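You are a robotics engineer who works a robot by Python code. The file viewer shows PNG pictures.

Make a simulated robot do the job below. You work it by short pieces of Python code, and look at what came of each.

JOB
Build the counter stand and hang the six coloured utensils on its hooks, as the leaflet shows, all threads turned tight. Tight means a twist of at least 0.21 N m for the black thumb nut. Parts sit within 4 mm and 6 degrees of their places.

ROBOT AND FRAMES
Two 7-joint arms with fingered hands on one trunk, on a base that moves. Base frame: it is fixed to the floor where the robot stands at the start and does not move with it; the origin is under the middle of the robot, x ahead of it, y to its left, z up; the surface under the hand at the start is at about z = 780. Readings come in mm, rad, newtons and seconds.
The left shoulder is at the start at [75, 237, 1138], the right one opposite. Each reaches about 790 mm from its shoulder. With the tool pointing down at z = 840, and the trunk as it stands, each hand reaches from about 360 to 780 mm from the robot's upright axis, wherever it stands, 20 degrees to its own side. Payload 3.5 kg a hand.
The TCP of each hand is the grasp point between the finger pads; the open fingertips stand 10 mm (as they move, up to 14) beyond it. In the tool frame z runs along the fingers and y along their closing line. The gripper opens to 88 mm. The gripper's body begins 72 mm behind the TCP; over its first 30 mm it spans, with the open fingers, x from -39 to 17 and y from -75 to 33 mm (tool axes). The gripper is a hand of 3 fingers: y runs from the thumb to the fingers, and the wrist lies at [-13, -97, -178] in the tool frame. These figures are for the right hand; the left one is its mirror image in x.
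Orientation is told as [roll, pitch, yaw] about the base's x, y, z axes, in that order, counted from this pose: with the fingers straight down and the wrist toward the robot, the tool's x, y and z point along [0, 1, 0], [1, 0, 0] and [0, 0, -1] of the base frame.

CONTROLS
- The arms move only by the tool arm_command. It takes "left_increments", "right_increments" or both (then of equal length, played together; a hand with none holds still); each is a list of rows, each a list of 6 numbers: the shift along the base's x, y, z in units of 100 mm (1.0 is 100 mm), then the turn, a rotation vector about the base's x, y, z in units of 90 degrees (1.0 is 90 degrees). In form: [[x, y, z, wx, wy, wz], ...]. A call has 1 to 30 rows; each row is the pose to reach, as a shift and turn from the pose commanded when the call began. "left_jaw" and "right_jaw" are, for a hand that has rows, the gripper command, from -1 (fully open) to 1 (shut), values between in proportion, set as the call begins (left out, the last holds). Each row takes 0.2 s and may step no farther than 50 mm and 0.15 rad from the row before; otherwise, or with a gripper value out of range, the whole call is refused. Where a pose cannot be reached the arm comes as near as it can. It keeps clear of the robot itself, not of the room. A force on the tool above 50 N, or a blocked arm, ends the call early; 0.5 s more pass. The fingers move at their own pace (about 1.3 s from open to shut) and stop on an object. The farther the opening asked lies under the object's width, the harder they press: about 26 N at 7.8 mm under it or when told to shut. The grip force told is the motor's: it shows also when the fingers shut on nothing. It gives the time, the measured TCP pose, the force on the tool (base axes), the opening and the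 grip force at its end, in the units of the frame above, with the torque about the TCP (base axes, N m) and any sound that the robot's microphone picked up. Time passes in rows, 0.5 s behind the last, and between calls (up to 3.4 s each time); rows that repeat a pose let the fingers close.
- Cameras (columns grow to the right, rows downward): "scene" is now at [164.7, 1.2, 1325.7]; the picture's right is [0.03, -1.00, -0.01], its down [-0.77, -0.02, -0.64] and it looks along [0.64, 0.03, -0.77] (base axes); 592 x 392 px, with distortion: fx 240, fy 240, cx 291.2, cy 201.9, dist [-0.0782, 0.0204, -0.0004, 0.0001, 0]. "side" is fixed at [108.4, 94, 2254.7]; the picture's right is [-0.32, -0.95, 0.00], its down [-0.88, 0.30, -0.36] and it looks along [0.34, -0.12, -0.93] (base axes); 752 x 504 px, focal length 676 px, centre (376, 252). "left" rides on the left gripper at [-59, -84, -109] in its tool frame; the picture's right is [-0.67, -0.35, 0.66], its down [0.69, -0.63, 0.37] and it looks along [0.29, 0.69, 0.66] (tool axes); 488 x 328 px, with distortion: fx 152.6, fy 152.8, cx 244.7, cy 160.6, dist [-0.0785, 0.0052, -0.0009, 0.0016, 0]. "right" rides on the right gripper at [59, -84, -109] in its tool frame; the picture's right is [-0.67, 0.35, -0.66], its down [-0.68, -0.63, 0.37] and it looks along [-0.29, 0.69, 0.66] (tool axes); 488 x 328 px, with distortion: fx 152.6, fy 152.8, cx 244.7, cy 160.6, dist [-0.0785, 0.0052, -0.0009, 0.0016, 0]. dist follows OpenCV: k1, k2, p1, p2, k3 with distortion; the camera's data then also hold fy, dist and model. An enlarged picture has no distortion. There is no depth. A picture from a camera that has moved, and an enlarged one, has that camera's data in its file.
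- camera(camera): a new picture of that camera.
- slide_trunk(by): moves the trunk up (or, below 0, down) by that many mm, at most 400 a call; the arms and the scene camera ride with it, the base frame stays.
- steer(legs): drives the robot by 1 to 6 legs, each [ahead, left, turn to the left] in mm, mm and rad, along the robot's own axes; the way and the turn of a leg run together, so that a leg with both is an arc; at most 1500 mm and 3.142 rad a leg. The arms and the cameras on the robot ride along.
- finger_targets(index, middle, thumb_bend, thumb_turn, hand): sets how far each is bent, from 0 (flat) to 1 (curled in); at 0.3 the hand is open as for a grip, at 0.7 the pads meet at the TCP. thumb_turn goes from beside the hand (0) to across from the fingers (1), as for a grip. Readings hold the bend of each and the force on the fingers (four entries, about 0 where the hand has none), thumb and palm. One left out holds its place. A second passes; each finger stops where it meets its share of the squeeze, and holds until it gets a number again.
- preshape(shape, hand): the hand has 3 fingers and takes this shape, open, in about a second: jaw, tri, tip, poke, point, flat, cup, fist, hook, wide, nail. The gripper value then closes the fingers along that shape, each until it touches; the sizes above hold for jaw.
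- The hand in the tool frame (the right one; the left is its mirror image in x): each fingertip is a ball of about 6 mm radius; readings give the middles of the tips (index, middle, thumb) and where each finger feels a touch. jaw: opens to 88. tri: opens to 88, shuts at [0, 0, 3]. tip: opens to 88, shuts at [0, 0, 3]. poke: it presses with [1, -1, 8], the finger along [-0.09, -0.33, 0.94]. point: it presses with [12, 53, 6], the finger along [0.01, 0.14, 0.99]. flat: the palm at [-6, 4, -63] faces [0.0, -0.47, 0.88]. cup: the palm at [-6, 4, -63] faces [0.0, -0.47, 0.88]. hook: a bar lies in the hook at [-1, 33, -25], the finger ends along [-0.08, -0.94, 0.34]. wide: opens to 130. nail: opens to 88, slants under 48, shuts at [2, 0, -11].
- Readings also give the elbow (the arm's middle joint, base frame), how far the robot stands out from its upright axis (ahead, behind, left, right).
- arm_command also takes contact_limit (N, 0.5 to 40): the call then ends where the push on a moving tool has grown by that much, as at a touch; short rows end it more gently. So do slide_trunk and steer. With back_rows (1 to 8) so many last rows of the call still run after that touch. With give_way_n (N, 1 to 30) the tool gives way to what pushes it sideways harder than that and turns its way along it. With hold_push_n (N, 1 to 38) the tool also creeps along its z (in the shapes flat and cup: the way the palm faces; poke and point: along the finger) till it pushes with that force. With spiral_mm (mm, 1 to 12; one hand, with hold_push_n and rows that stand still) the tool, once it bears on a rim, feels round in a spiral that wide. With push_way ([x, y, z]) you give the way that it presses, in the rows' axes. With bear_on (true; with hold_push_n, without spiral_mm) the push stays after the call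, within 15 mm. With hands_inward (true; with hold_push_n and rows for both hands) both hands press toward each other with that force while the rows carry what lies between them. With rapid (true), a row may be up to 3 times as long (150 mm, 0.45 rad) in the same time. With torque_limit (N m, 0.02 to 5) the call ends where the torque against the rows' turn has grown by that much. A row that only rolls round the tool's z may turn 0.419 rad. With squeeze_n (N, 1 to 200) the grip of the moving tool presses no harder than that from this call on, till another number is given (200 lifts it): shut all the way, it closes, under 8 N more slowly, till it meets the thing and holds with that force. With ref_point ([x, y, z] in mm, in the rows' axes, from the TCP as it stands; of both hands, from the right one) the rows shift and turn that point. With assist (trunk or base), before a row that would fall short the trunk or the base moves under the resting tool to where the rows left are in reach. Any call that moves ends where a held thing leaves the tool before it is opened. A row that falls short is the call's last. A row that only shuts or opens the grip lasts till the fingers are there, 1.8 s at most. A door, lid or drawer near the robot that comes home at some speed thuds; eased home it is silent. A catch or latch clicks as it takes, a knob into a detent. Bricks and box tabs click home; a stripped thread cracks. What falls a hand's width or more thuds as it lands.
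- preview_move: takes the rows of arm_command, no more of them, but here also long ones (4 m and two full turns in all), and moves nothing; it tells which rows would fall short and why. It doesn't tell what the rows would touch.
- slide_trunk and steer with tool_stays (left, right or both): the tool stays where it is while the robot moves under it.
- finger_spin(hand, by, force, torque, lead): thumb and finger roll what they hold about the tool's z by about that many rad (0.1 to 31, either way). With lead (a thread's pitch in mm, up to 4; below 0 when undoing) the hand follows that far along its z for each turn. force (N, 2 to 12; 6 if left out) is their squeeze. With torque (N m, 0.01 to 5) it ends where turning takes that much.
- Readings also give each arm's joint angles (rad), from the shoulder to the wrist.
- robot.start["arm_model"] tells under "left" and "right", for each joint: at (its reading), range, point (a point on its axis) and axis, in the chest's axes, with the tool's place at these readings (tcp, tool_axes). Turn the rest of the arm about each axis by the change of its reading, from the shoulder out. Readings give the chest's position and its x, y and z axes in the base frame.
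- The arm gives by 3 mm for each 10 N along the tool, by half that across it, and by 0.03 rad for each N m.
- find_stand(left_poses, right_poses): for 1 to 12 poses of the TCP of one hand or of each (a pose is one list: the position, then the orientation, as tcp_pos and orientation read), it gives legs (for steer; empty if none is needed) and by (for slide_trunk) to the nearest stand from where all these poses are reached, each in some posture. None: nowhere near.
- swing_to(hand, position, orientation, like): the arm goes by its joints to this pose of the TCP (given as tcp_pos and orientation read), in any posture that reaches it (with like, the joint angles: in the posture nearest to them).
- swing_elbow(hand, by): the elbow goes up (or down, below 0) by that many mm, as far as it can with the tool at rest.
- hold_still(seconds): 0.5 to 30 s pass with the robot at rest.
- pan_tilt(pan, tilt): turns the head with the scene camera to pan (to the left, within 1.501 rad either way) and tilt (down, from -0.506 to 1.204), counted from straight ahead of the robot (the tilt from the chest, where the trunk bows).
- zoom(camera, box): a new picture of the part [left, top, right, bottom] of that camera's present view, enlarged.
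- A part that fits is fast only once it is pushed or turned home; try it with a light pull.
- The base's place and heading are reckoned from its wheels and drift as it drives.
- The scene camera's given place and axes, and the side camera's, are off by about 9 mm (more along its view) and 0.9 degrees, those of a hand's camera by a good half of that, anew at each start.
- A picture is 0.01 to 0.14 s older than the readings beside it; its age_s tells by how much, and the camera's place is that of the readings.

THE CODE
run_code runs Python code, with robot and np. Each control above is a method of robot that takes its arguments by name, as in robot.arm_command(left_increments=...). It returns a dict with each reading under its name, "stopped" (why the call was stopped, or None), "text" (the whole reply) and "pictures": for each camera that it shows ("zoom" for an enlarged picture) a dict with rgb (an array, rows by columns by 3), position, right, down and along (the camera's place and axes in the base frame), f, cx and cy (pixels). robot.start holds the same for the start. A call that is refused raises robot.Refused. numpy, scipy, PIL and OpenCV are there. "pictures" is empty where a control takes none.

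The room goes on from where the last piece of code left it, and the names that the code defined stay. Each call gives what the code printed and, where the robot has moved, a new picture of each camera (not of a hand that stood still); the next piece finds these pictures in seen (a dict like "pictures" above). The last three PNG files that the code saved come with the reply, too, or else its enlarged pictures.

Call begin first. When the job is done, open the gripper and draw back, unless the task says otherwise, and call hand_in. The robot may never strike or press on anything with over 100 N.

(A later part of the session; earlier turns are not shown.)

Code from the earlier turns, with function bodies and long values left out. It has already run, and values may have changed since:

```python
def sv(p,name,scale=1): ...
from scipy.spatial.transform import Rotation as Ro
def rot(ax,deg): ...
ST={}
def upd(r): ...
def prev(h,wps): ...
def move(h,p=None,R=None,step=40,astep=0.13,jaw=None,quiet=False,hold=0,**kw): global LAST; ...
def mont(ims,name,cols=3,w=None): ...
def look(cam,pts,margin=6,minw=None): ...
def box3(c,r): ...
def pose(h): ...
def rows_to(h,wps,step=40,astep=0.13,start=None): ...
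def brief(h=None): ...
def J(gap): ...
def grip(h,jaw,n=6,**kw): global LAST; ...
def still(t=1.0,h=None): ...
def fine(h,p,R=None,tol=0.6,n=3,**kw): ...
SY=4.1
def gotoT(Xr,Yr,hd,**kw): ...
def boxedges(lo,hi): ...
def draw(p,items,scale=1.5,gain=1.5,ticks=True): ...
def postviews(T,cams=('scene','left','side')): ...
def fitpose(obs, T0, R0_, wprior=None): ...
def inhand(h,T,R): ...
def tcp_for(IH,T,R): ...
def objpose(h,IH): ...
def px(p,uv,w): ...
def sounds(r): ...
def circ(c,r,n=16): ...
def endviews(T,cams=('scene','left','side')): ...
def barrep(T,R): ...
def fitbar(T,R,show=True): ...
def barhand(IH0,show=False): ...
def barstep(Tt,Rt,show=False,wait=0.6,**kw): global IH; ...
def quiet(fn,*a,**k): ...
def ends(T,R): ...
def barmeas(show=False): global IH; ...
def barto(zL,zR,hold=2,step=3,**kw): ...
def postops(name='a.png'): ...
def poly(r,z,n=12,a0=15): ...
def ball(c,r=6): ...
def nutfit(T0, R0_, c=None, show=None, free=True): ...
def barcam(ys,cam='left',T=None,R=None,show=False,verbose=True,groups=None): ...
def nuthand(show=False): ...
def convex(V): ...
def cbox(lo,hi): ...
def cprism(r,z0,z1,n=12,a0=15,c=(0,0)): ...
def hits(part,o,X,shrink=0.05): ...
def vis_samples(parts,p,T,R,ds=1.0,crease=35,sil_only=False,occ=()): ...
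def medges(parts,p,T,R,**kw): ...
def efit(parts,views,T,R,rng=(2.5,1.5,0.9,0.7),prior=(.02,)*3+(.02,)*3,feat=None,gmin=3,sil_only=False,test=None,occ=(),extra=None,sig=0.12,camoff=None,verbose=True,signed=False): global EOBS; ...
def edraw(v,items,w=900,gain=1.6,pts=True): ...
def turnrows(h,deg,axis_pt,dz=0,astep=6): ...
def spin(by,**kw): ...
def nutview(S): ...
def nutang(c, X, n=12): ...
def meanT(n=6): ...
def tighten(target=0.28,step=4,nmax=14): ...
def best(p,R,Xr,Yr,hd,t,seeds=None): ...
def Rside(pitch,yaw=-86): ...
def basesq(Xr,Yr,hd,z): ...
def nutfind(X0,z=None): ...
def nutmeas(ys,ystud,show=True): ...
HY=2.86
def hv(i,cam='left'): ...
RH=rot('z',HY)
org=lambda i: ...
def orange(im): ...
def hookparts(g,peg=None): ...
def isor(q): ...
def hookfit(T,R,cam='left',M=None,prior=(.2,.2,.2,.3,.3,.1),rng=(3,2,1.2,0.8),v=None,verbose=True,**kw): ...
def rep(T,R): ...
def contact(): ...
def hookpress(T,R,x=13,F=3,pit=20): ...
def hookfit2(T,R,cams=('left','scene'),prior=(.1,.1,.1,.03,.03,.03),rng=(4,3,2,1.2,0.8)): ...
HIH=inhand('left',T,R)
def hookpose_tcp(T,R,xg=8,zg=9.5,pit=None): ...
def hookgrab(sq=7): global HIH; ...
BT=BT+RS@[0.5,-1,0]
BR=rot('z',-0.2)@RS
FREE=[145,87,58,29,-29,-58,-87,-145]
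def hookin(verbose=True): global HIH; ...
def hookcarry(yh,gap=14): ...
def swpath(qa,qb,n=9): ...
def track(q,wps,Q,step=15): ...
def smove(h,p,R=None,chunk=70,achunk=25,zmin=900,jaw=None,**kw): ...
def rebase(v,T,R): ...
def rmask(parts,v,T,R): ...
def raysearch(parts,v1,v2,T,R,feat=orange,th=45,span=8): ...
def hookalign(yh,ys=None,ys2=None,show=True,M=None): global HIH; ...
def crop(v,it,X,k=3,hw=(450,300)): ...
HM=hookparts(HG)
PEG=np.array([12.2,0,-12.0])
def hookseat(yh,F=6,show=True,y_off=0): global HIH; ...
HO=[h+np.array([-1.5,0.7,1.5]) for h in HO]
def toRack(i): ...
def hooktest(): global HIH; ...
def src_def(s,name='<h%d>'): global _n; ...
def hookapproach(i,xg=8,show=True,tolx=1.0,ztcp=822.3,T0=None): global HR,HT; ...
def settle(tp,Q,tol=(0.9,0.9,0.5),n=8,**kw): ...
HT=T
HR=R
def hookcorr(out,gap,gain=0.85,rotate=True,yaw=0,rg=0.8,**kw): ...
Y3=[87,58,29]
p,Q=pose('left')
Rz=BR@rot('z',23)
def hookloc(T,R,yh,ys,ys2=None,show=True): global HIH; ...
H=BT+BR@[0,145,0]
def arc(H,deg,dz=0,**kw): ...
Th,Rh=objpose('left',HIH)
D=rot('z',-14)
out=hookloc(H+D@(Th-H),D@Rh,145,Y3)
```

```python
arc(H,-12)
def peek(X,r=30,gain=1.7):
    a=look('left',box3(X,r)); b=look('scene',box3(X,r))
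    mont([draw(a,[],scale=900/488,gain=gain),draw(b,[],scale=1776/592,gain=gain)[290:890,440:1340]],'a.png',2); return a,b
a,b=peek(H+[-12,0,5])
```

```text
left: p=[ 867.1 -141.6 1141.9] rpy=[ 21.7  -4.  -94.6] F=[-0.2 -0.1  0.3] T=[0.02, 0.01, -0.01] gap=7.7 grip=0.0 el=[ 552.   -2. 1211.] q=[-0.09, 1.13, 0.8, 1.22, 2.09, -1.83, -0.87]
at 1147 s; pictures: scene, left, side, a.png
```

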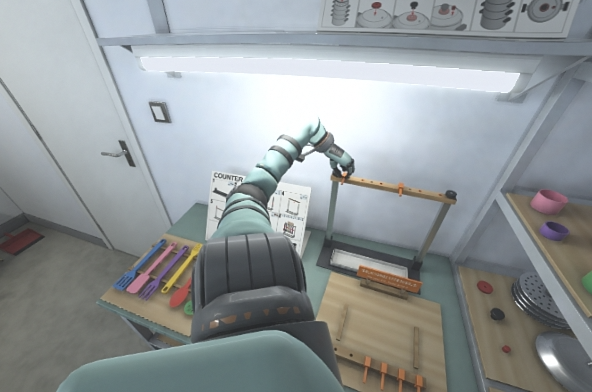

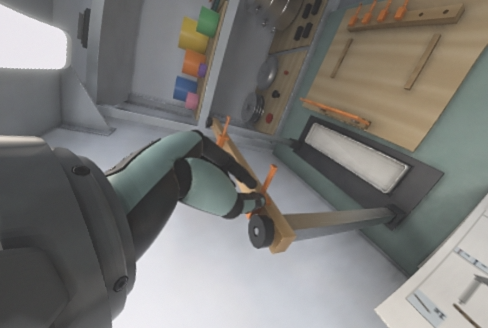

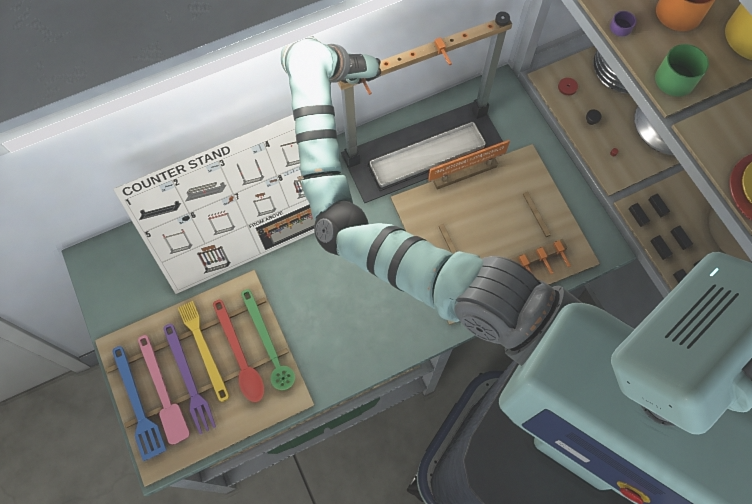

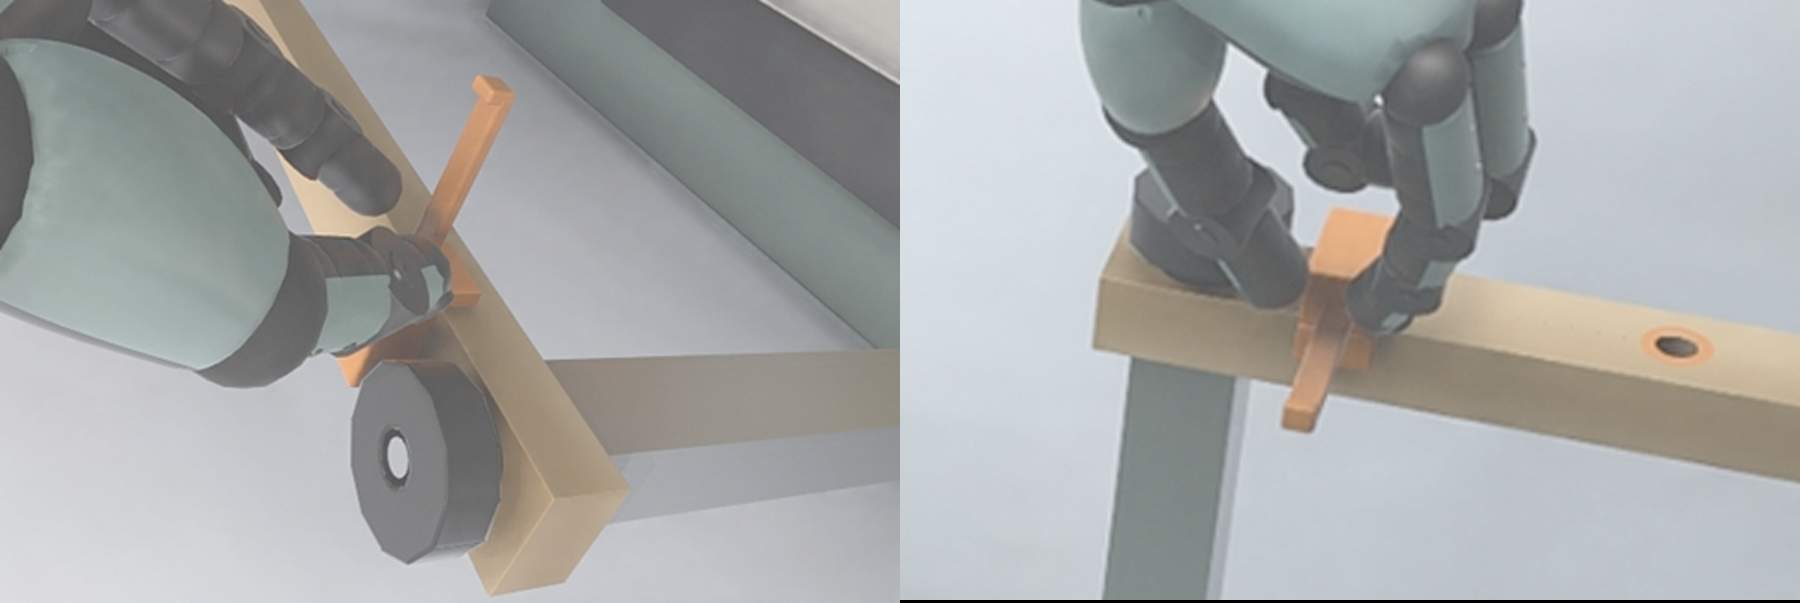

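```python
p,Q=pose('left'); move('left',p+[0,0,16],Q,step=4,jaw=J(24),quiet=True)
Q=rot('z',SY+8)@Rside(20,-90); move('left',H+BR@[-8,0,34],Q,step=8)
FREE.remove(145)
out=hookloc(BT+BR@[-12.2,145,0],BR,145,Y3)
```

```text
left: p=[ 884.1 -145.  1154.4] rpy=[ 20.3   0.2 -77.9] F=[-0.4  0.   0.6] T=[-0.02, 0.01, 0.0] gap=22.9 grip=0.1 el=[ 555.    0. 1220.] q=[-0.09, 1.17, 0.74, 1.31, 1.86, -1.68, -0.58]
 efit n [129, 151] med 0.08 inl 0.77 sd [0.1 0.  0.1 0.3 0.1 0.1] dil [-0.2 -0.1]
peg tip - hole [ -0.5   0.4 -11.5] (hand cam alone [  0.2   0.7 -11.5] -1.0 ) hook rot [-0.6 -0.5  0.3] bar [0.5 0.8 0.5] [ 1.2 -0.5  0.7] F [-0.4, 0.0, 0.6] grip 0.1
 tips in hook frame [[7.1, -18.2, 29.4], [2.1, 16.5, 28.5]] touch [[4.8, -9.6, 29.1], [2.8, 5.3, 28.8]] F [-0.4, 0.0, 0.6] grip 0.1
at 1150 s; pictures: scene, left, side, a.png
```

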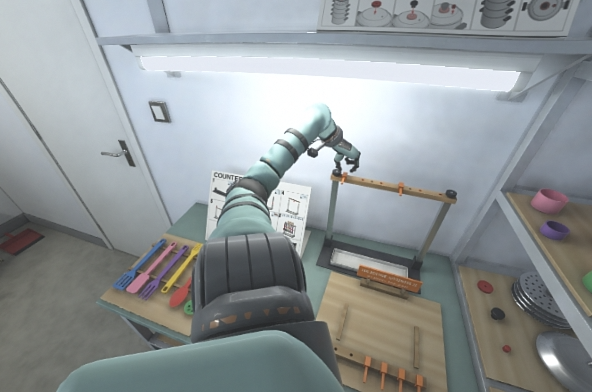

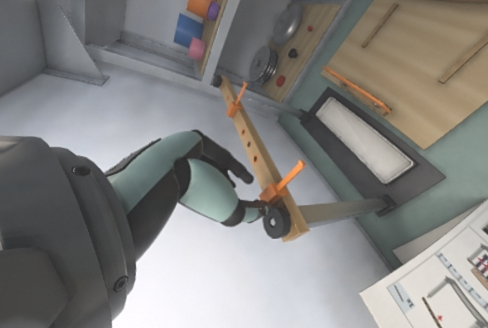

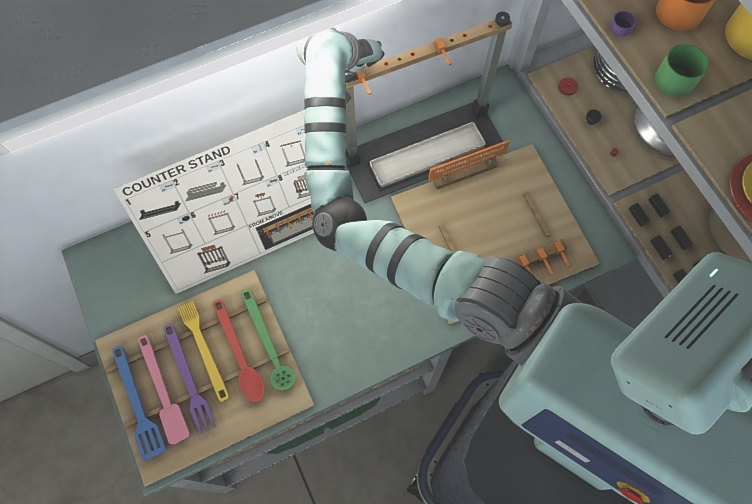

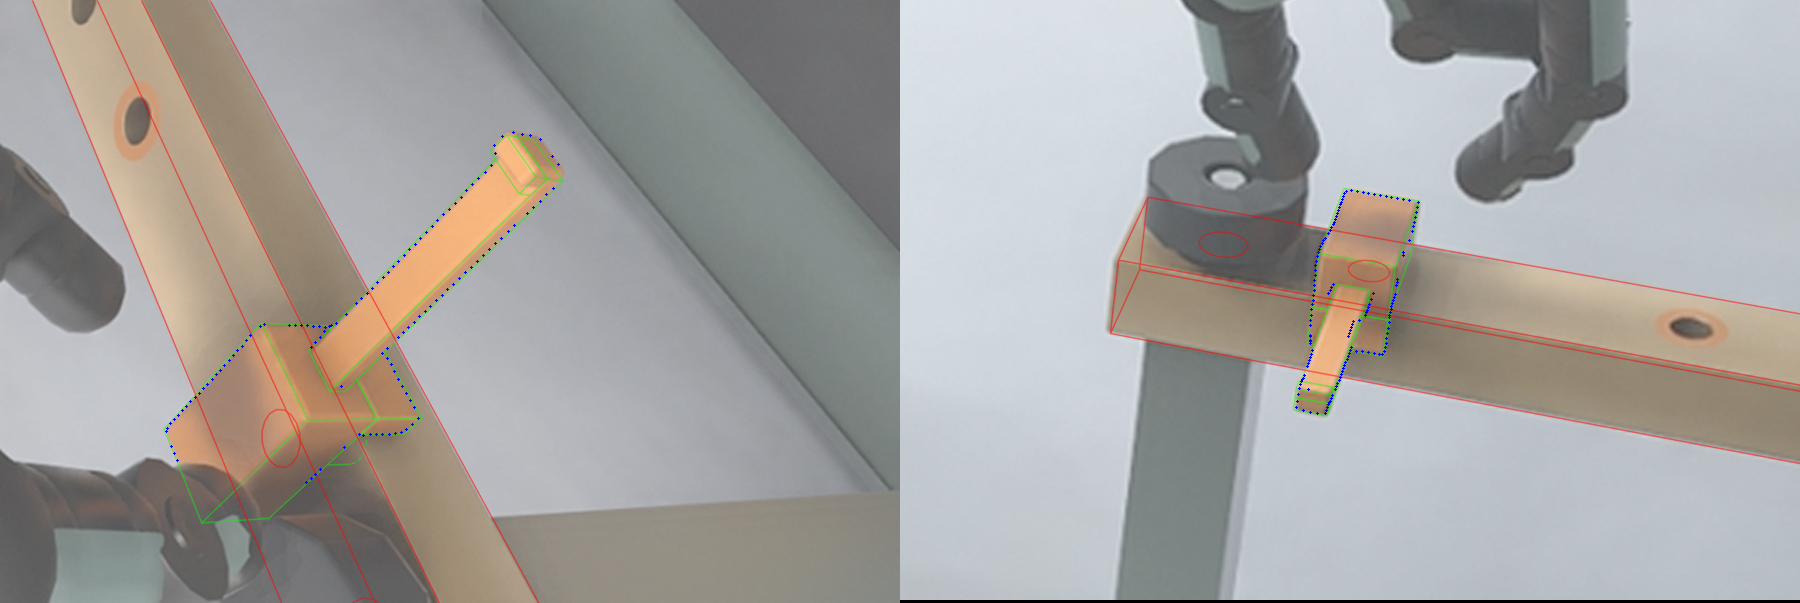

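```python
def hookseat(yh,F=6,show=True,y_off=0,x_off=0,ys=None,yaw=0):
    global HIH
    p,Q=pose('left')
    H=BT+BR@[x_off,yh+y_off,0]
    Q=rot('z',SY+yaw)@Rside(20,-90); tp=H+[0,0,11.4+6]-Q@[0,0,6.5]
    if p[2]<tp[2]+7: move('left',[p[0],p[1],tp[2]+8],None,step=4,quiet=True,contact_limit=4)
    move('left',tp+[0,0,8],Q,step=6,quiet=True,contact_limit=4); grip('left',J(3),n=5,squeeze_n=6)
    quiet(fine,'left',tp+[0,0,6],Q)
    r=quiet(move,'left',tp+[0,0,-6],Q,step=1.5,contact_limit=F,quiet=True); sounds(r); print('pressed: cap over bar %.1f'%(pose('left')[0]+Q@[0,0,6.5]-H)[2],ST['left_wrist_force'],bool(r['stopped']),ST['left_finger forces'])
    p,_=pose('left'); move('left',p+[0,0,14],Q,step=4,quiet=True,jaw=J(24),hold=2)
    HIH=inhand('left',BT+BR@[-12.2,yh,0],BR); return hookalign(yh,ys=ys,ys2=ys,show=show)
out=hookseat(145,y_off=-4,x_off=-1,ys=Y3,yaw=8)
print(toRack(2)); brief('left')
```

```text
left: p=[ 890.5 -147.5 1154.2] rpy=[ 19.8  -0.1 -77.9] F=[ 0.   0.1 -0.5] T=[-0.02, -0.02, -0.01] gap=2.7 grip=0.1 el=[ 559.   -7. 1225.] q=[-0.06, 1.19, 0.72, 1.26, 1.86, -1.68, -0.6]
   tips [[-0.5, 8.0, 3.8], [6.7, -3.0, -39.8], [-0.7, -9.5, 2.2]] ff [0.1, 0.1, 0.0, 0.0, 0.0, 0.0] []
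pressed: cap over bar 15.4 [0.7, -0.1, 2.3] True [4.5, 0.0, 0.0, 0.0, 4.2, 0.0]
 efit n [138, 138] med 0.10 inl 0.81 sd [0.1 0.  0.1 0.3 0.1 0.1] dil [-0.2 -0.1]
peg tip - hole [ -0.3  -0.  -11.5] (hand cam alone [  0.4  -0.  -11.5] -1.5 ) hook rot [ 0.2 -0.4  0.2] bar [-0.4  1.9  1.6] [ 1.2 -0.6  0.7] F [-0.2, 0.1, -1.0] grip 0.2
True
left: p=[ 567.3 -367.8  930.5] rpy=[ 21.8  -2.5 -87.4] F=[ 0.1 -0.2  0.2] T=[-0.01, 0.0, 0.0] gap=23.8 grip=0.1 el=[ 328.  -53. 1040.] q=[-0.37, 0.23, 0.11, 2.23, 0.81, -1.31, -0.4]
at 1168 s; pictures: scene, left, side, a.png
```

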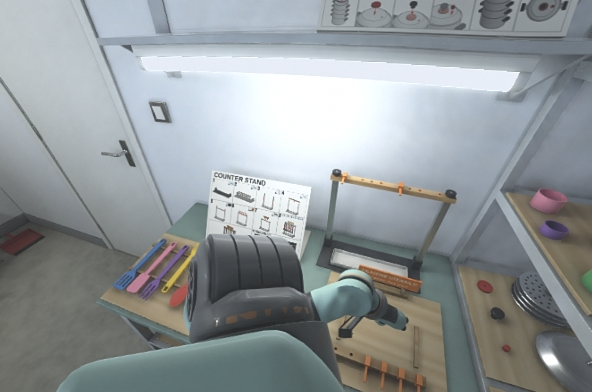

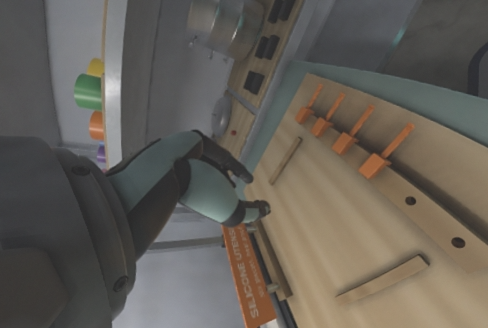

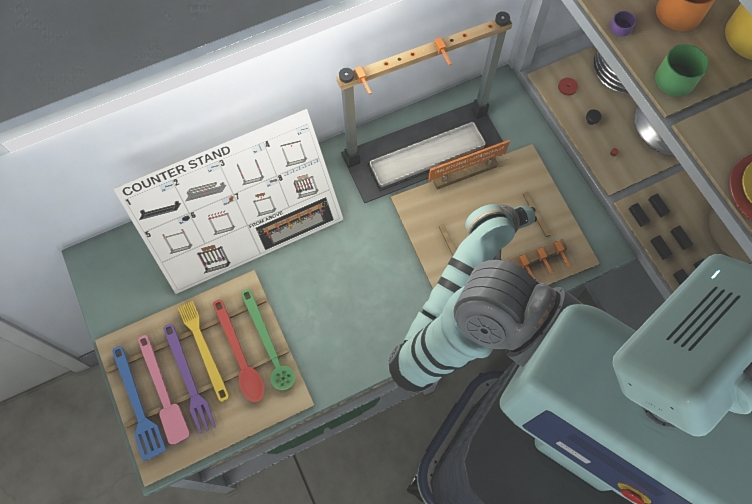

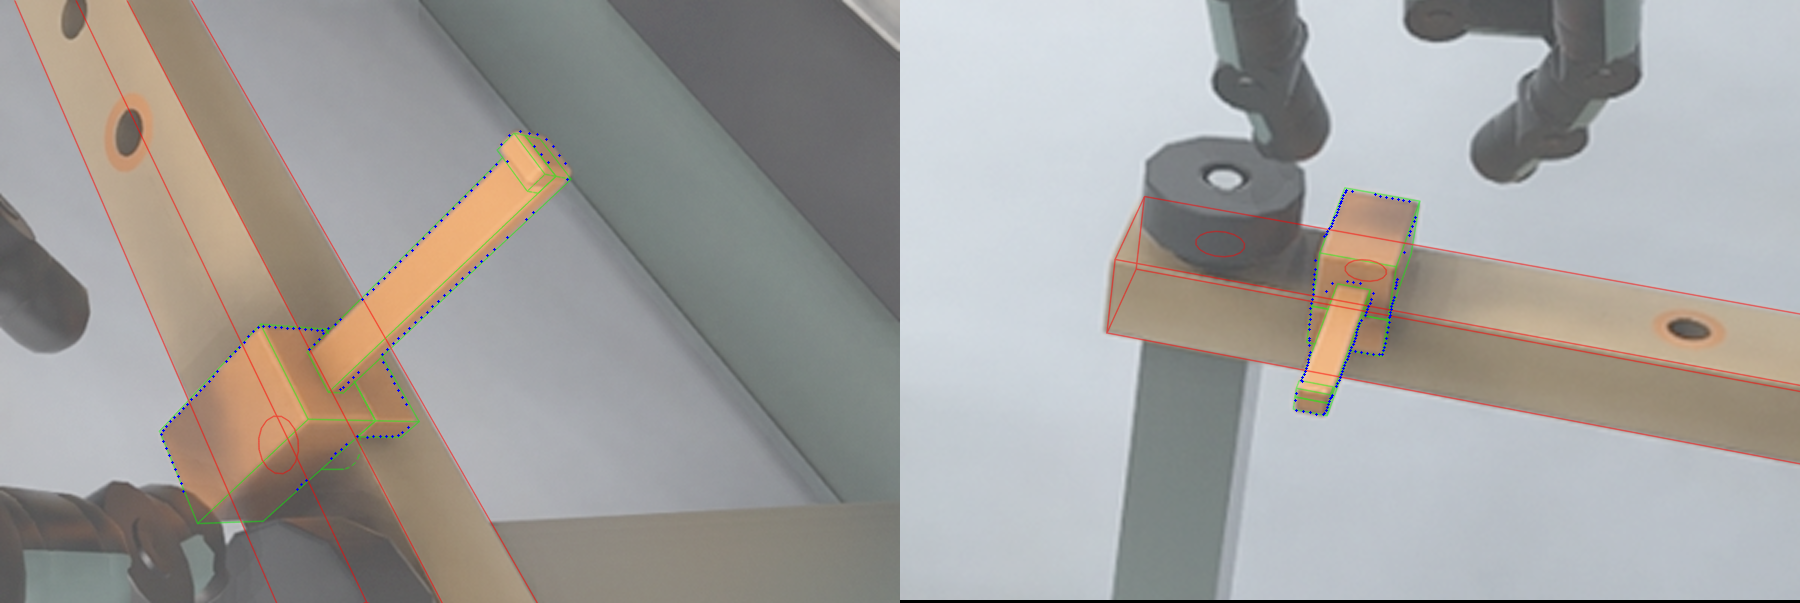

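```python
def hookapproach(i,xg=8,show=True,ztcp=822.3,T0=None):
    global HT,HR
    T0=HO[i]+[1.5,-1,-0.8] if T0 is None else np.array(T0)
    tp,Q=hookpose_tcp(T0,RH,xg,9.3); tp[2]=ztcp
    r=smove('left',tp+[0,0,20],Q,jaw=J(24))
    if r['stopped']: return False
    pri=(.2,.2,.5,1,.3,.2)
    T,R,v=hookfit(T0,RH,prior=pri,rng=(4,3,2,1.2,.8)); ya=np.degrees(np.arctan2(R[1,0],R[0,0])); print(T,np.degrees(Ro.from_matrix(R).as_rotvec()))
    if np.linalg.norm(T-T0)>6 or abs(ya-HY)>6:
        print('odd fit'); sv({'rgb':edraw(v,[(HM,T,R,(0,255,0))])},'a.png'); return False
    Rh=rot('z',ya); Ts=[T]
    tp,Q=hookpose_tcp(T,Rh,xg,9.3); tp[2]=ztcp
    move('left',tp+[0,0,4],Q,step=6,contact_limit=3,quiet=True)
    for k in range(9):
        T,R,v=hookfit(np.mean(Ts,0),R,prior=pri,verbose=False); Ts.append(T); Tm=np.mean(Ts,0); c=Rh.T@(contact()-T); cm=Rh.T@(contact()-Tm); print('contact in hook frame',c,cm,'tcp z',pose('left')[0][2]); c=(c+cm)/2
        p,_=pose('left')
        if ST['stopped'] or (abs(c[0]-xg)<1.3 and abs(c[1])<1.3 and abs(p[2]-ztcp)<0.75): break
        tp,_=hookpose_tcp(Tm,Rh,xg,9.3); tp[2]=ztcp
        move('left',tp,Q,step=1.5,contact_limit=3,quiet=True)
    brief('left'); HT=T; HR=R; print('mean origin',np.mean(Ts,0))
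    if show: sv({'rgb':edraw(v,[(HM,T,R,(0,255,0))])},'a.png')
    return True
hookapproach(2,xg=3)
```

```text
left: p=[ 501.4 -352.   843.8] rpy=[ 22.   -2.5 -86.9] F=[-0.6  0.3  0. ] T=[0.05, 0.03, 0.0] gap=23.8 grip=0.0 el=[ 278.  -21. 1058.] q=[-0.56, 0.21, -0.11, 2.08, 0.5, -0.85, -0.49]
 efit n [139] med 0.06 inl 0.96 sd [0.3 0.3 0.3 0.7 0.4 0.3] dil [0.]
[ 496.9 -353.8  808.3] [-0.5 -1.7  4. ]
contact in hook frame [ 1.9 -0.5 15. ] [ 2.5  0.4 15.3] tcp z 826.7
STOPPED stopped in row 3 (left hand): the force on the tool changed by as much as was asked; the commanded pose now lies on the row's line, as far along as the tool got
contact in hook frame [ 1.3  0.3 11.2] [ 1.7 -0.4 10.7] tcp z 821.9
left: p=[ 498.2 -353.4  821.9] rpy=[ 22.1  -2.5 -86. ] F=[-0.8  0.7  1.7] T=[0.06, 0.0, 0.01] gap=24.3 grip=0.0 el=[ 288.  -17. 1053.] q=[-0.54, 0.23, -0.15, 2.0, 0.41, -0.76, -0.44]
STOPPED: stopped in row 3 (left hand): the force on the tool changed by as much as was asked; the commanded pose now lies on the row's line, as far along as the tool got
mean origin [ 497.6 -353.2  808.4]
at 1172 s; pictures: scene, left, side, a.png
```

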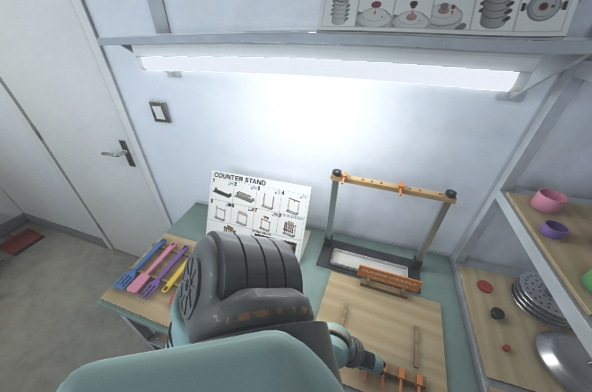

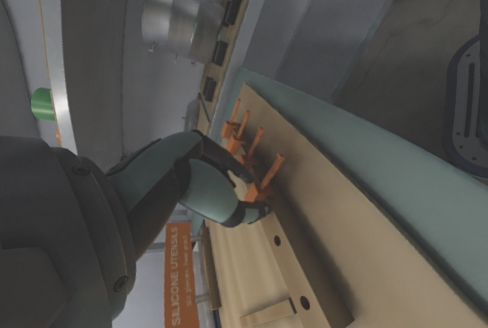

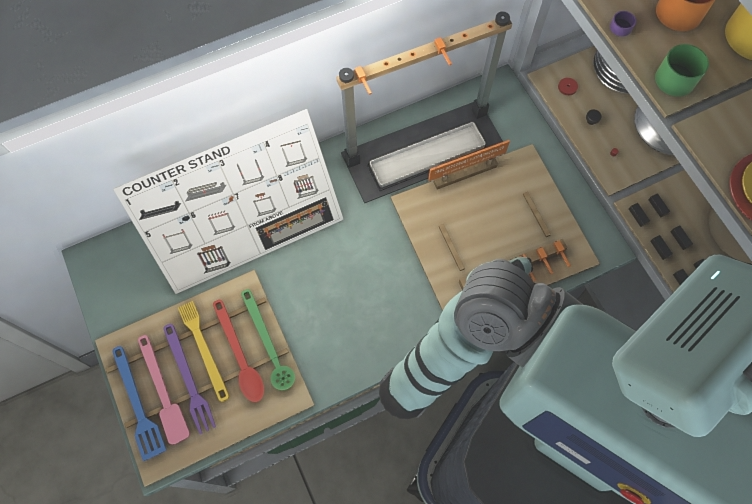

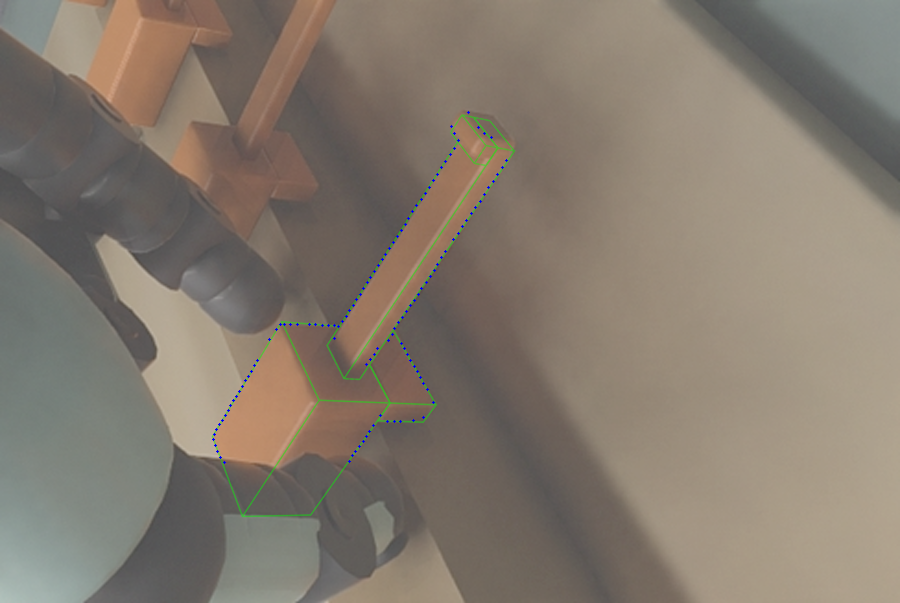

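```python
still(0.6,'left')
grip('left',J(17),n=4); still(0.6,'left')
T,R,v=hookfit(HT,HR,prior=(.2,.2,.5,1,.3,.2),verbose=False); print(R.T@(contact()-T)); HT=T; HR=R
```

```text
left meanF [-0.19, 0.39, 2.05] F [-0.6, 0.7, 1.3] T [0.09, 0.01, 0.03] ff [0.0, 0.1, 0.0, 0.0, 2.3, 0.0] touch [None, None, [-3.4, -21.5, 9.6]]
left: p=[ 498.4 -353.4  821.8] rpy=[ 22.2  -2.6 -86.3] F=[-1.3  0.1  2.4] T=[0.0, 0.01, -0.01] gap=14.8 grip=1.0 el=[ 288.  -17. 1057.] q=[-0.54, 0.24, -0.16, 2.0, 0.41, -0.76, -0.44]
   tips [[-0.5, 12.5, 2.8], [7.4, -3.2, -44.8], [-0.1, -12.6, 1.6]] ff [0.6, 0.0, 0.0, 0.1, 2.5, 0.1] [('left_touch', [[-0.2, 7.2, 2.7], None, [-1.8, -10.3, 5.7]])]
left meanF [-0.22, 0.21, 1.39] F [0.1, 0.4, 1.6] T [0.0, -0.01, -0.02] ff [0.0, 0.0, 0.0, 0.0, 1.2, 0.0] touch [None, None, [-1.9, -12.8, 7.7]]
[ 2.   1.2 10. ]
at 1175 s; pictures: scene, left, side, 2350_zoom.png
```

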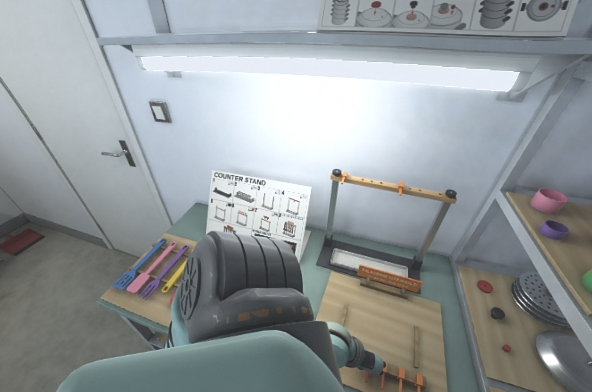

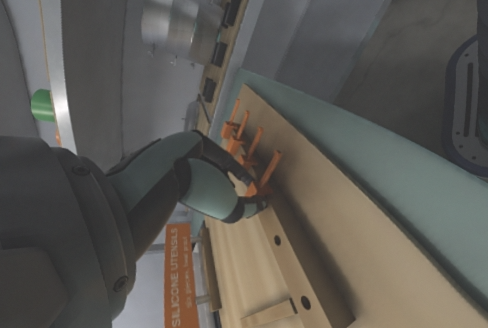

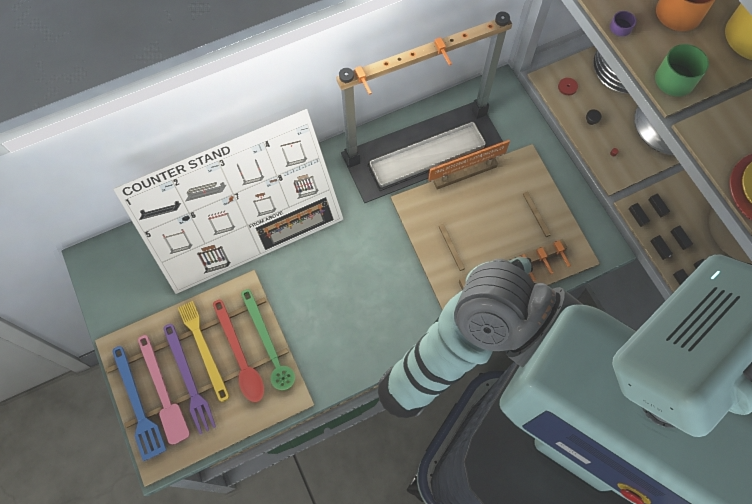

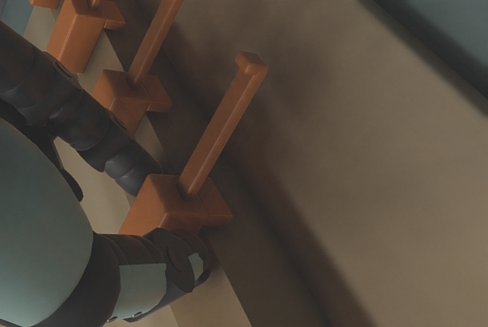

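```python
def freeup(xg=3,zs=(822.8,)):
    p,Q=pose('left'); tp,_=hookpose_tcp(HT,rot('z',np.degrees(np.arctan2(HR[1,0],HR[0,0]))),xg,9.3); tp[2]=zs[0]
    for k in range(8):
        move('left',tp,Q,step=2,quiet=True,hold=1); p,_=pose('left'); ff=ST['left_finger forces']
        print(p,ff)
        if max(ff)<0.4 and p[2]<tp[2]+0.5 and np.abs(p-tp)[:2].max()<1.3: return True
    return False
if freeup(2.8): hookgrab()
```

```text
STOPPED stopped in row 1 (left hand): the held thing left the tool; the commanded pose is now the measured one
[ 498.5 -353.7  821.9] [0.1, 0.0, 0.0, 0.1, 1.9, 0.1]
[ 499.3 -354.4  823.3] [0.0, 0.1, 0.0, 0.0, 0.0, 0.0]
[ 501.2 -354.2  823.5] [0.0, 0.1, 0.1, 0.0, 0.7, 0.0]
[ 499.9 -354.6  821.8] [0.0, 0.1, 0.0, 0.0, 1.3, 0.0]
[ 499.6 -356.2  821.3] [0.0, 0.0, 0.1, 0.0, 0.1, 0.0]
[ 499.2 -354.2  823.2] [0.1, 0.1, 0.1, 0.0, 0.0, 0.1]
left: p=[ 498.7 -353.8  823.4] rpy=[ 22.2  -2.6 -86.4] F=[ 0.3 -0.2  0. ] T=[0.02, 0.0, -0.02] gap=11.8 grip=7.3 el=[ 287.  -17. 1059.] q=[-0.54, 0.24, -0.16, 2.0, 0.42, -0.77, -0.44]
   tips [[0.4, 10.7, 3.0], [7.2, -2.5, -48.8], [-0.6, -10.7, 1.9]] ff [5.6, 0.1, 0.0, 0.0, 5.5, 0.0] [('left_touch', [[-0.7, 6.4, 3.3], None, [0.6, -7.5, 3.7]])]
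 efit n [109] med 0.05 inl 0.98 sd [0.4 0.3 0.4 0.6 0.4 0.5] dil [0.]
[ 497.5 -356.8  808.3] [ 2.6 -1.   8.3]
 tips in hook frame [[2.5, -7.6, 13.2], [2.9, 13.8, 12.0]] touch [[1.9, -3.3, 12.2], [4.4, 10.4, 11.0]] F [0.3, -0.2, 0.0] grip 7.3
left: p=[ 498.4 -354.   830.4] rpy=[ 22.2  -2.6 -86.4] F=[-0.4  0.1 -0.3] T=[0.01, -0.01, 0.02] gap=11.8 grip=7.2 el=[ 290.  -18. 1056.] q=[-0.54, 0.24, -0.15, 2.02, 0.42, -0.79, -0.43]
 efit n [113] med 0.06 inl 0.90 sd [0.3 0.3 0.3 0.7 0.5 0.5] dil [0.]
[ 497.4 -356.4  814.7] [ 4.1 -2.5 10.9]
 tips in hook frame [[2.3, -7.8, 14.0], [3.6, 13.5, 12.1]] touch [[1.3, -3.6, 12.6], [3.8, 9.7, 12.1]] F [-0.4, 0.1, -0.3] grip 7.2
at 1182 s; pictures: scene, left, side, a.png
```

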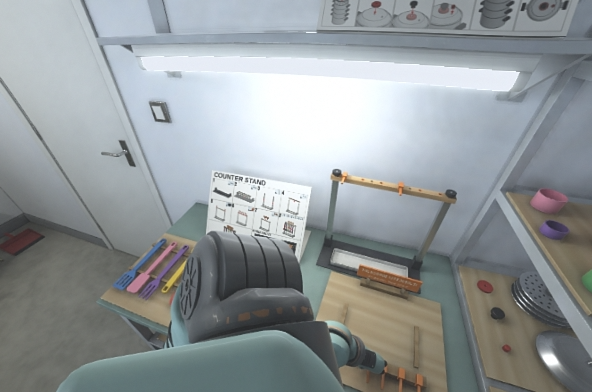

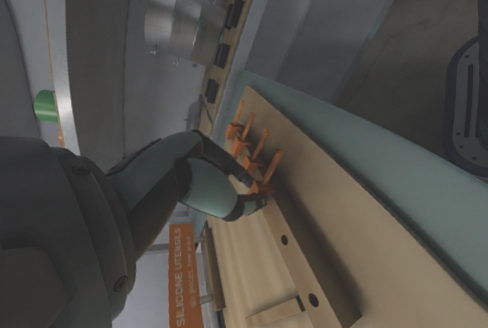

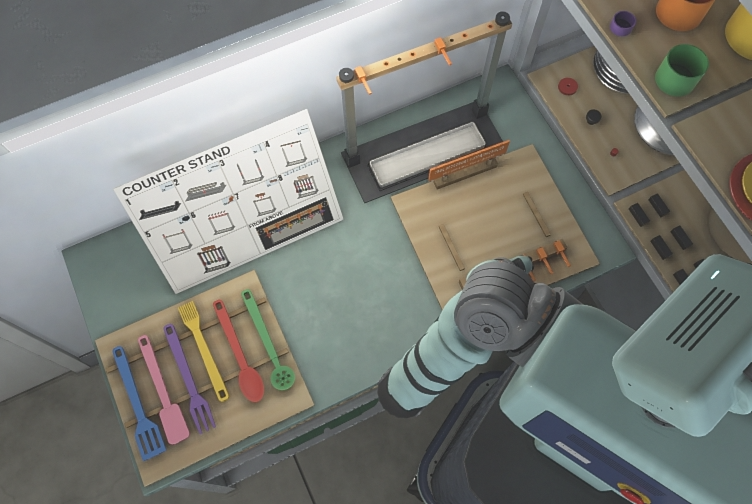

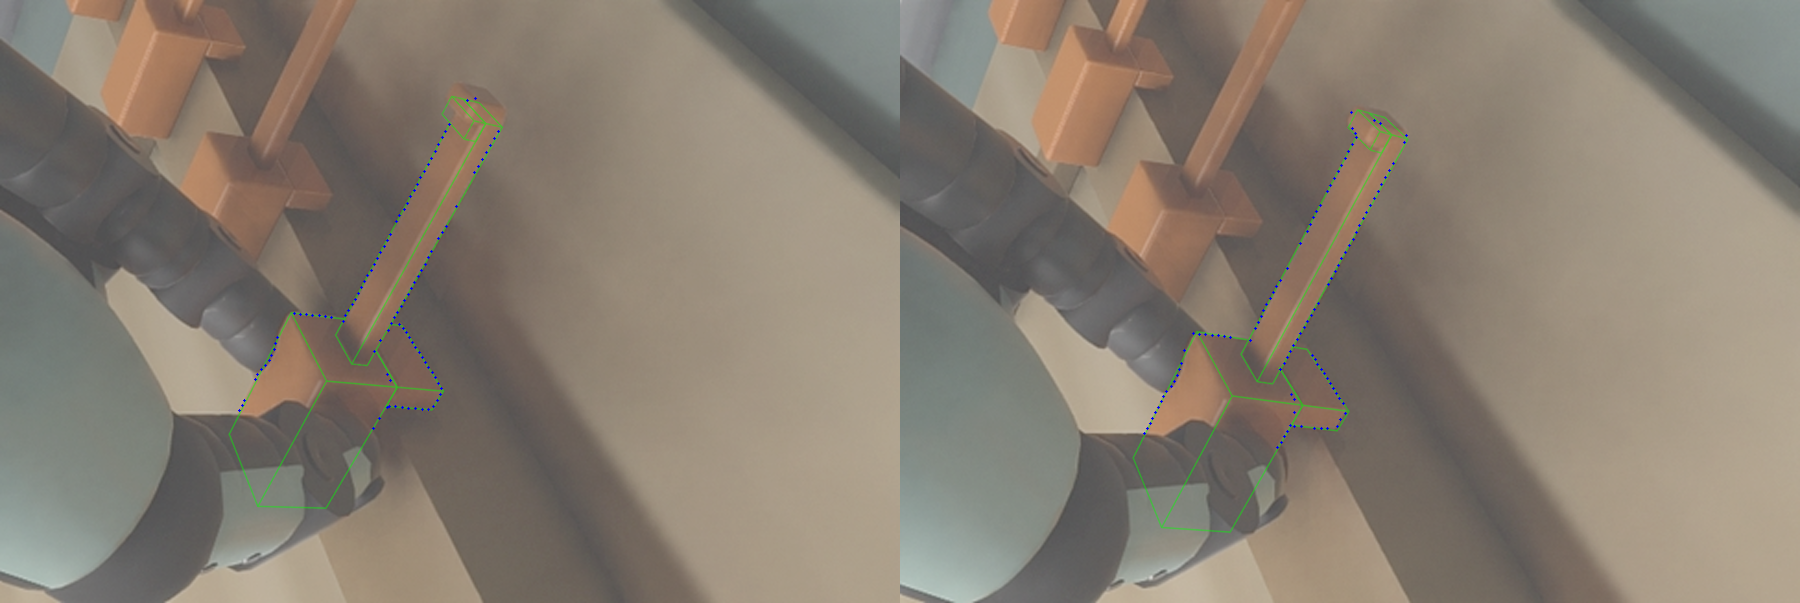

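```python
def hookin(verbose=True,center=True):
    global HIH
    T,R=objpose('left',HIH)
    v=look('left',[T+R@[x,y,z] for x in(-48,25) for y in(-10,10) for z in(-18,14)],4)
    p,Q=pose('left'); mid=p+Q@((np.array(ST['left_fingertips'][0])+np.array(ST['left_fingertips'][2]))/2)
    for it in range(2):
        if center:
            u=T-v['position']; u/=np.linalg.norm(u); T=T+u*((R[:,1]@(mid-T))/(R[:,1]@u))
        T,R,v=hookfit(T,R,v=v,prior=(.5,.5,.5,.1,.1,.1),verbose=verbose and it==1,dil=0.3)
    HIH=inhand('left',T,R); return T,R,v
T,R=objpose('left',HIH); HIH=inhand('left',T,rot('z',6)@rot('y',-1))
T,R,v=hookin(); rep(T,R); print(T,np.degrees(Ro.from_matrix(R).as_rotvec())); sv({'rgb':edraw(v,[(HM,T,R,(0,255,0))])},'a.png')
hooktest()
```

```text
efit n [103] med 0.08 inl 0.94 sd [0.6 0.5 0.5 0.8 0.6 0.7] dil [-0.1]
 tips in hook frame [[3.9, -10.4, 11.9], [4.7, 11.0, 10.6]] touch [[2.9, -6.2, 10.5], [5.1, 7.2, 10.4]] F [-0.4, 0.1, -0.3] grip 7.2
[ 495.2 -354.6  816.8] [ 2.6 -1.3  9.4]
left: p=[ 498.3 -353.9  830.3] rpy=[ 22.2  -2.6 -86.4] F=[-0.1  1.1 -0.6] T=[0.02, 0.01, -0.01] gap=11.9 grip=10.9 el=[ 287.  -16. 1057.] q=[-0.54, 0.24, -0.15, 2.02, 0.42, -0.79, -0.43]
   tips [[0.2, 9.6, 3.0], [7.2, -2.5, -48.8], [1.6, -10.9, 1.7]] ff [9.4, 0.0, 0.0, 0.0, 10.2, 0.0] [('left_touch', [[0.3, 7.4, 2.7], None, [-0.7, -7.0, 3.8]])]
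left meanF [0.09, 0.79, -0.23] F [0.6, 0.5, -0.2] T [0.04, 0.01, 0.04] ff [9.4, 0.0, 0.0, 0.0, 10.2, 0.1] touch [[0.5, 7.0, 1.8], None, [0.1, -6.6, 3.0]]
 efit n [96] med 0.07 inl 0.95 sd [0.7 0.6 0.6 1.4 0.6 0.6] dil [-0.1]
 tips in hook frame [[3.8, -9.4, 11.6], [4.0, 11.3, 9.2]] touch [[3.8, -6.7, 12.5], [4.3, 6.7, 9.7]] F [0.6, 0.5, -0.2] grip 11.0
[ 3.9 -1.5  6. ]
left: p=[ 498.3 -353.9  830.5] rpy=[ 22.2  -2.6 -86.4] F=[0.1 0.6 0.6] T=[-0.02, -0.01, 0.03] gap=10.4 grip=8.1 el=[ 287.  -16. 1057.] q=[-0.54, 0.24, -0.15, 2.02, 0.42, -0.79, -0.43]
   tips [[0.2, 11.3, 4.3], [7.2, -2.5, -48.8], [-1.1, -10.8, 1.9]] ff [6.7, 0.1, 0.0, 0.1, 7.6, 0.0] [('left_touch', [[-0.9, 6.9, 2.5], None, [-1.1, -7.0, 2.9]])]
 efit n [104] med 0.06 inl 0.95 sd [0.5 0.4 0.5 0.7 0.5 0.6] dil [-0.2]
 tips in hook frame [[4.4, -11.5, 10.4], [4.7, 10.8, 10.6]] touch [[3.2, -6.8, 11.4], [4.6, 6.9, 9.9]] F [0.1, 0.6, 0.6] grip 8.1
[ 1.7 -2.7  9.7]
at 1186 s; pictures: scene, side, a.png, b.png
```

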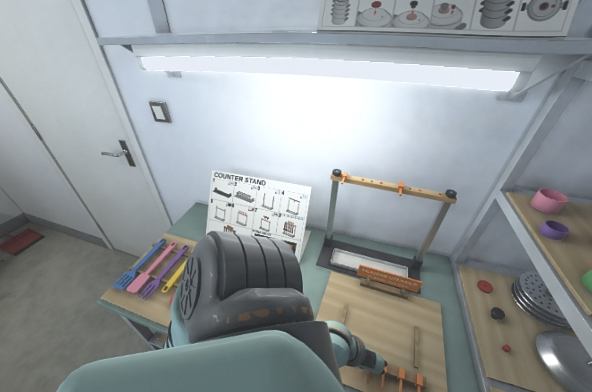

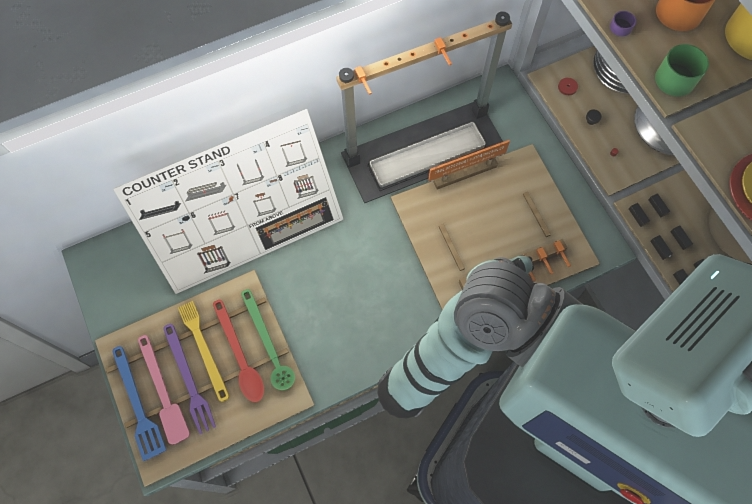

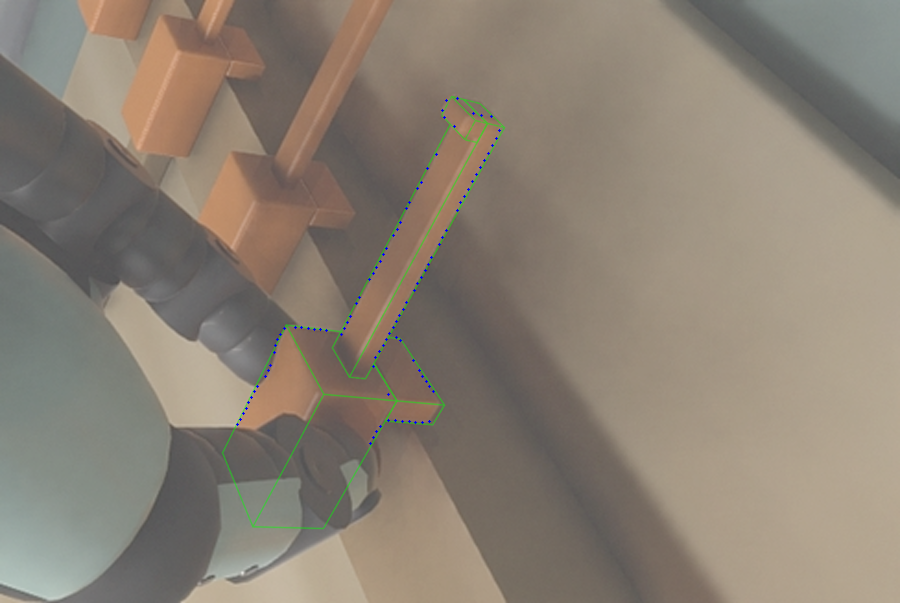

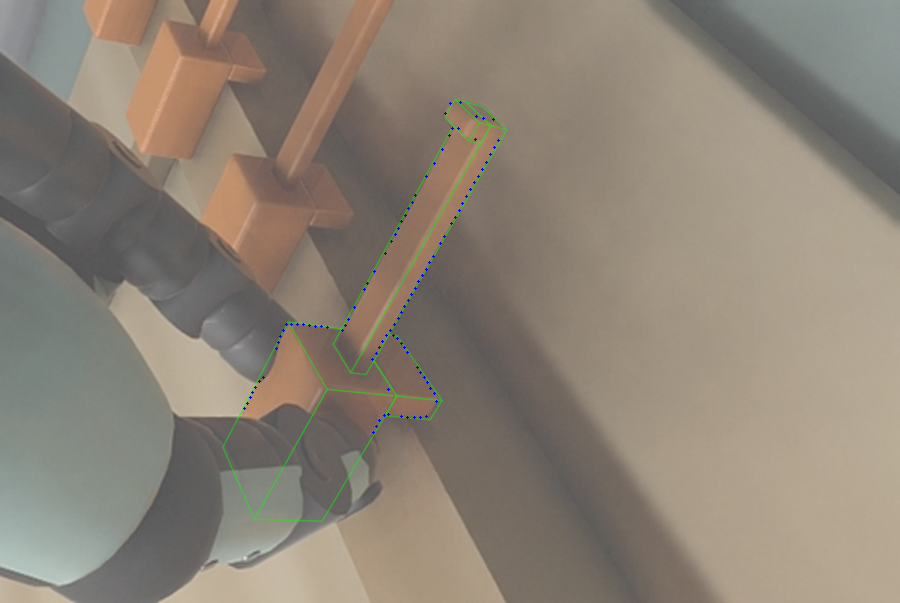

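```python
print(hookcarry(-145,gap=16)); brief('left')
YR=[-87,-58]
out=hookalign(-145,ys=[-145,-87,-58],ys2=[-145,-87,-58,29])
p,Q=pose('left'); piv=p+Q@(HIH[0]+HIH[1]@PEG)
for a in (-30,-40):
    D=rot('z',a); print(prev('left',[(piv+D@(p-piv)+[0,0,-18],D@Q)]))
```

```text
efit n [95] med 0.04 inl 0.92 sd [0.6 0.5 0.6 0.7 0.4 0.6] dil [-0.2]
 tips in hook frame [[4.4, -12.8, 9.1], [4.3, 9.5, 9.9]] touch [[3.4, -8.0, 9.0], [4.0, 5.7, 9.1]] F [0.3, 0.4, 0.1] grip 7.9
 efit n [109] med 0.05 inl 0.89 sd [0.5 0.5 0.5 0.7 0.5 0.6] dil [-0.1]
 tips in hook frame [[4.9, -12.7, 10.9], [5.9, 8.6, 12.7]] touch [[5.1, -8.7, 12.1], [5.3, 6.0, 11.1]] F [0.5, 0.4, 0.2] grip 7.8
left: p=[ 904.3 -434.5 1164.3] rpy=[ 19.   -2.5 -90.5] F=[ 1.1 -0.2 -0.1] T=[0.03, 0.01, 0.0] gap=10.6 grip=8.1 el=[ 620. -199. 1235.] q=[0.78, 0.96, 0.13, 0.97, 1.57, -1.61, -0.58]
True
left: p=[ 904.3 -434.5 1164.3] rpy=[ 19.   -2.5 -90.5] F=[ 1.1 -0.2 -0.1] T=[0.03, 0.01, 0.0] gap=10.6 grip=8.1 el=[ 620. -199. 1235.] q=[0.78, 0.96, 0.13, 0.97, 1.57, -1.61, -0.58]
 efit n [102, 118] med 0.11 inl 0.75 sd [0.1 0.1 0.1 0.4 0.2 0.1] dil [-0.1 -0.1]
peg tip - hole [-1.5 -1.5 14.4] (hand cam alone [-1.3 -1.5 14.1] -1.0 ) hook rot [ 2.2 -0.3 -3.9] bar [0.6 1.4 2.7] [ 2.3 -0.4 -0.1] F [1.1, -0.2, -0.1] grip 8.1
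left hand would fall short: row 1 (row 1: the arm is stretched; short by 2.0 mm and 0.07 rad; the last pose is in reach with the trunk moved by -100.0 mm; with assist the robot looks for a place from which the rows are in reach)
left fingertips at the last pose, as now bent (base frame): [[895.0, -433.0, 1144.0], [895.0, -416.0, 1195.0], [907.0, -415.0, 1144.0]]
left hand would fall short: row 1 (row 1: the arm is stretched; short by 6.0 mm and 0.244 rad; no clear posture reaches the last pose from here; it does with the base 100.0 mm ahead and 0.0 to the left; it does with the tool turned by [0.035, -0.506, 0.14] rad about the base axes; with assist the robot looks for a place from which the rows are in reach)
left fingertips at the last pose, as now bent (base frame): [[894.0, -431.0, 1144.0], [897.0, -413.0, 1195.0], [909.0, -415.0, 1144.0]]
at 1199 s; pictures: scene, left, side, a.png
```

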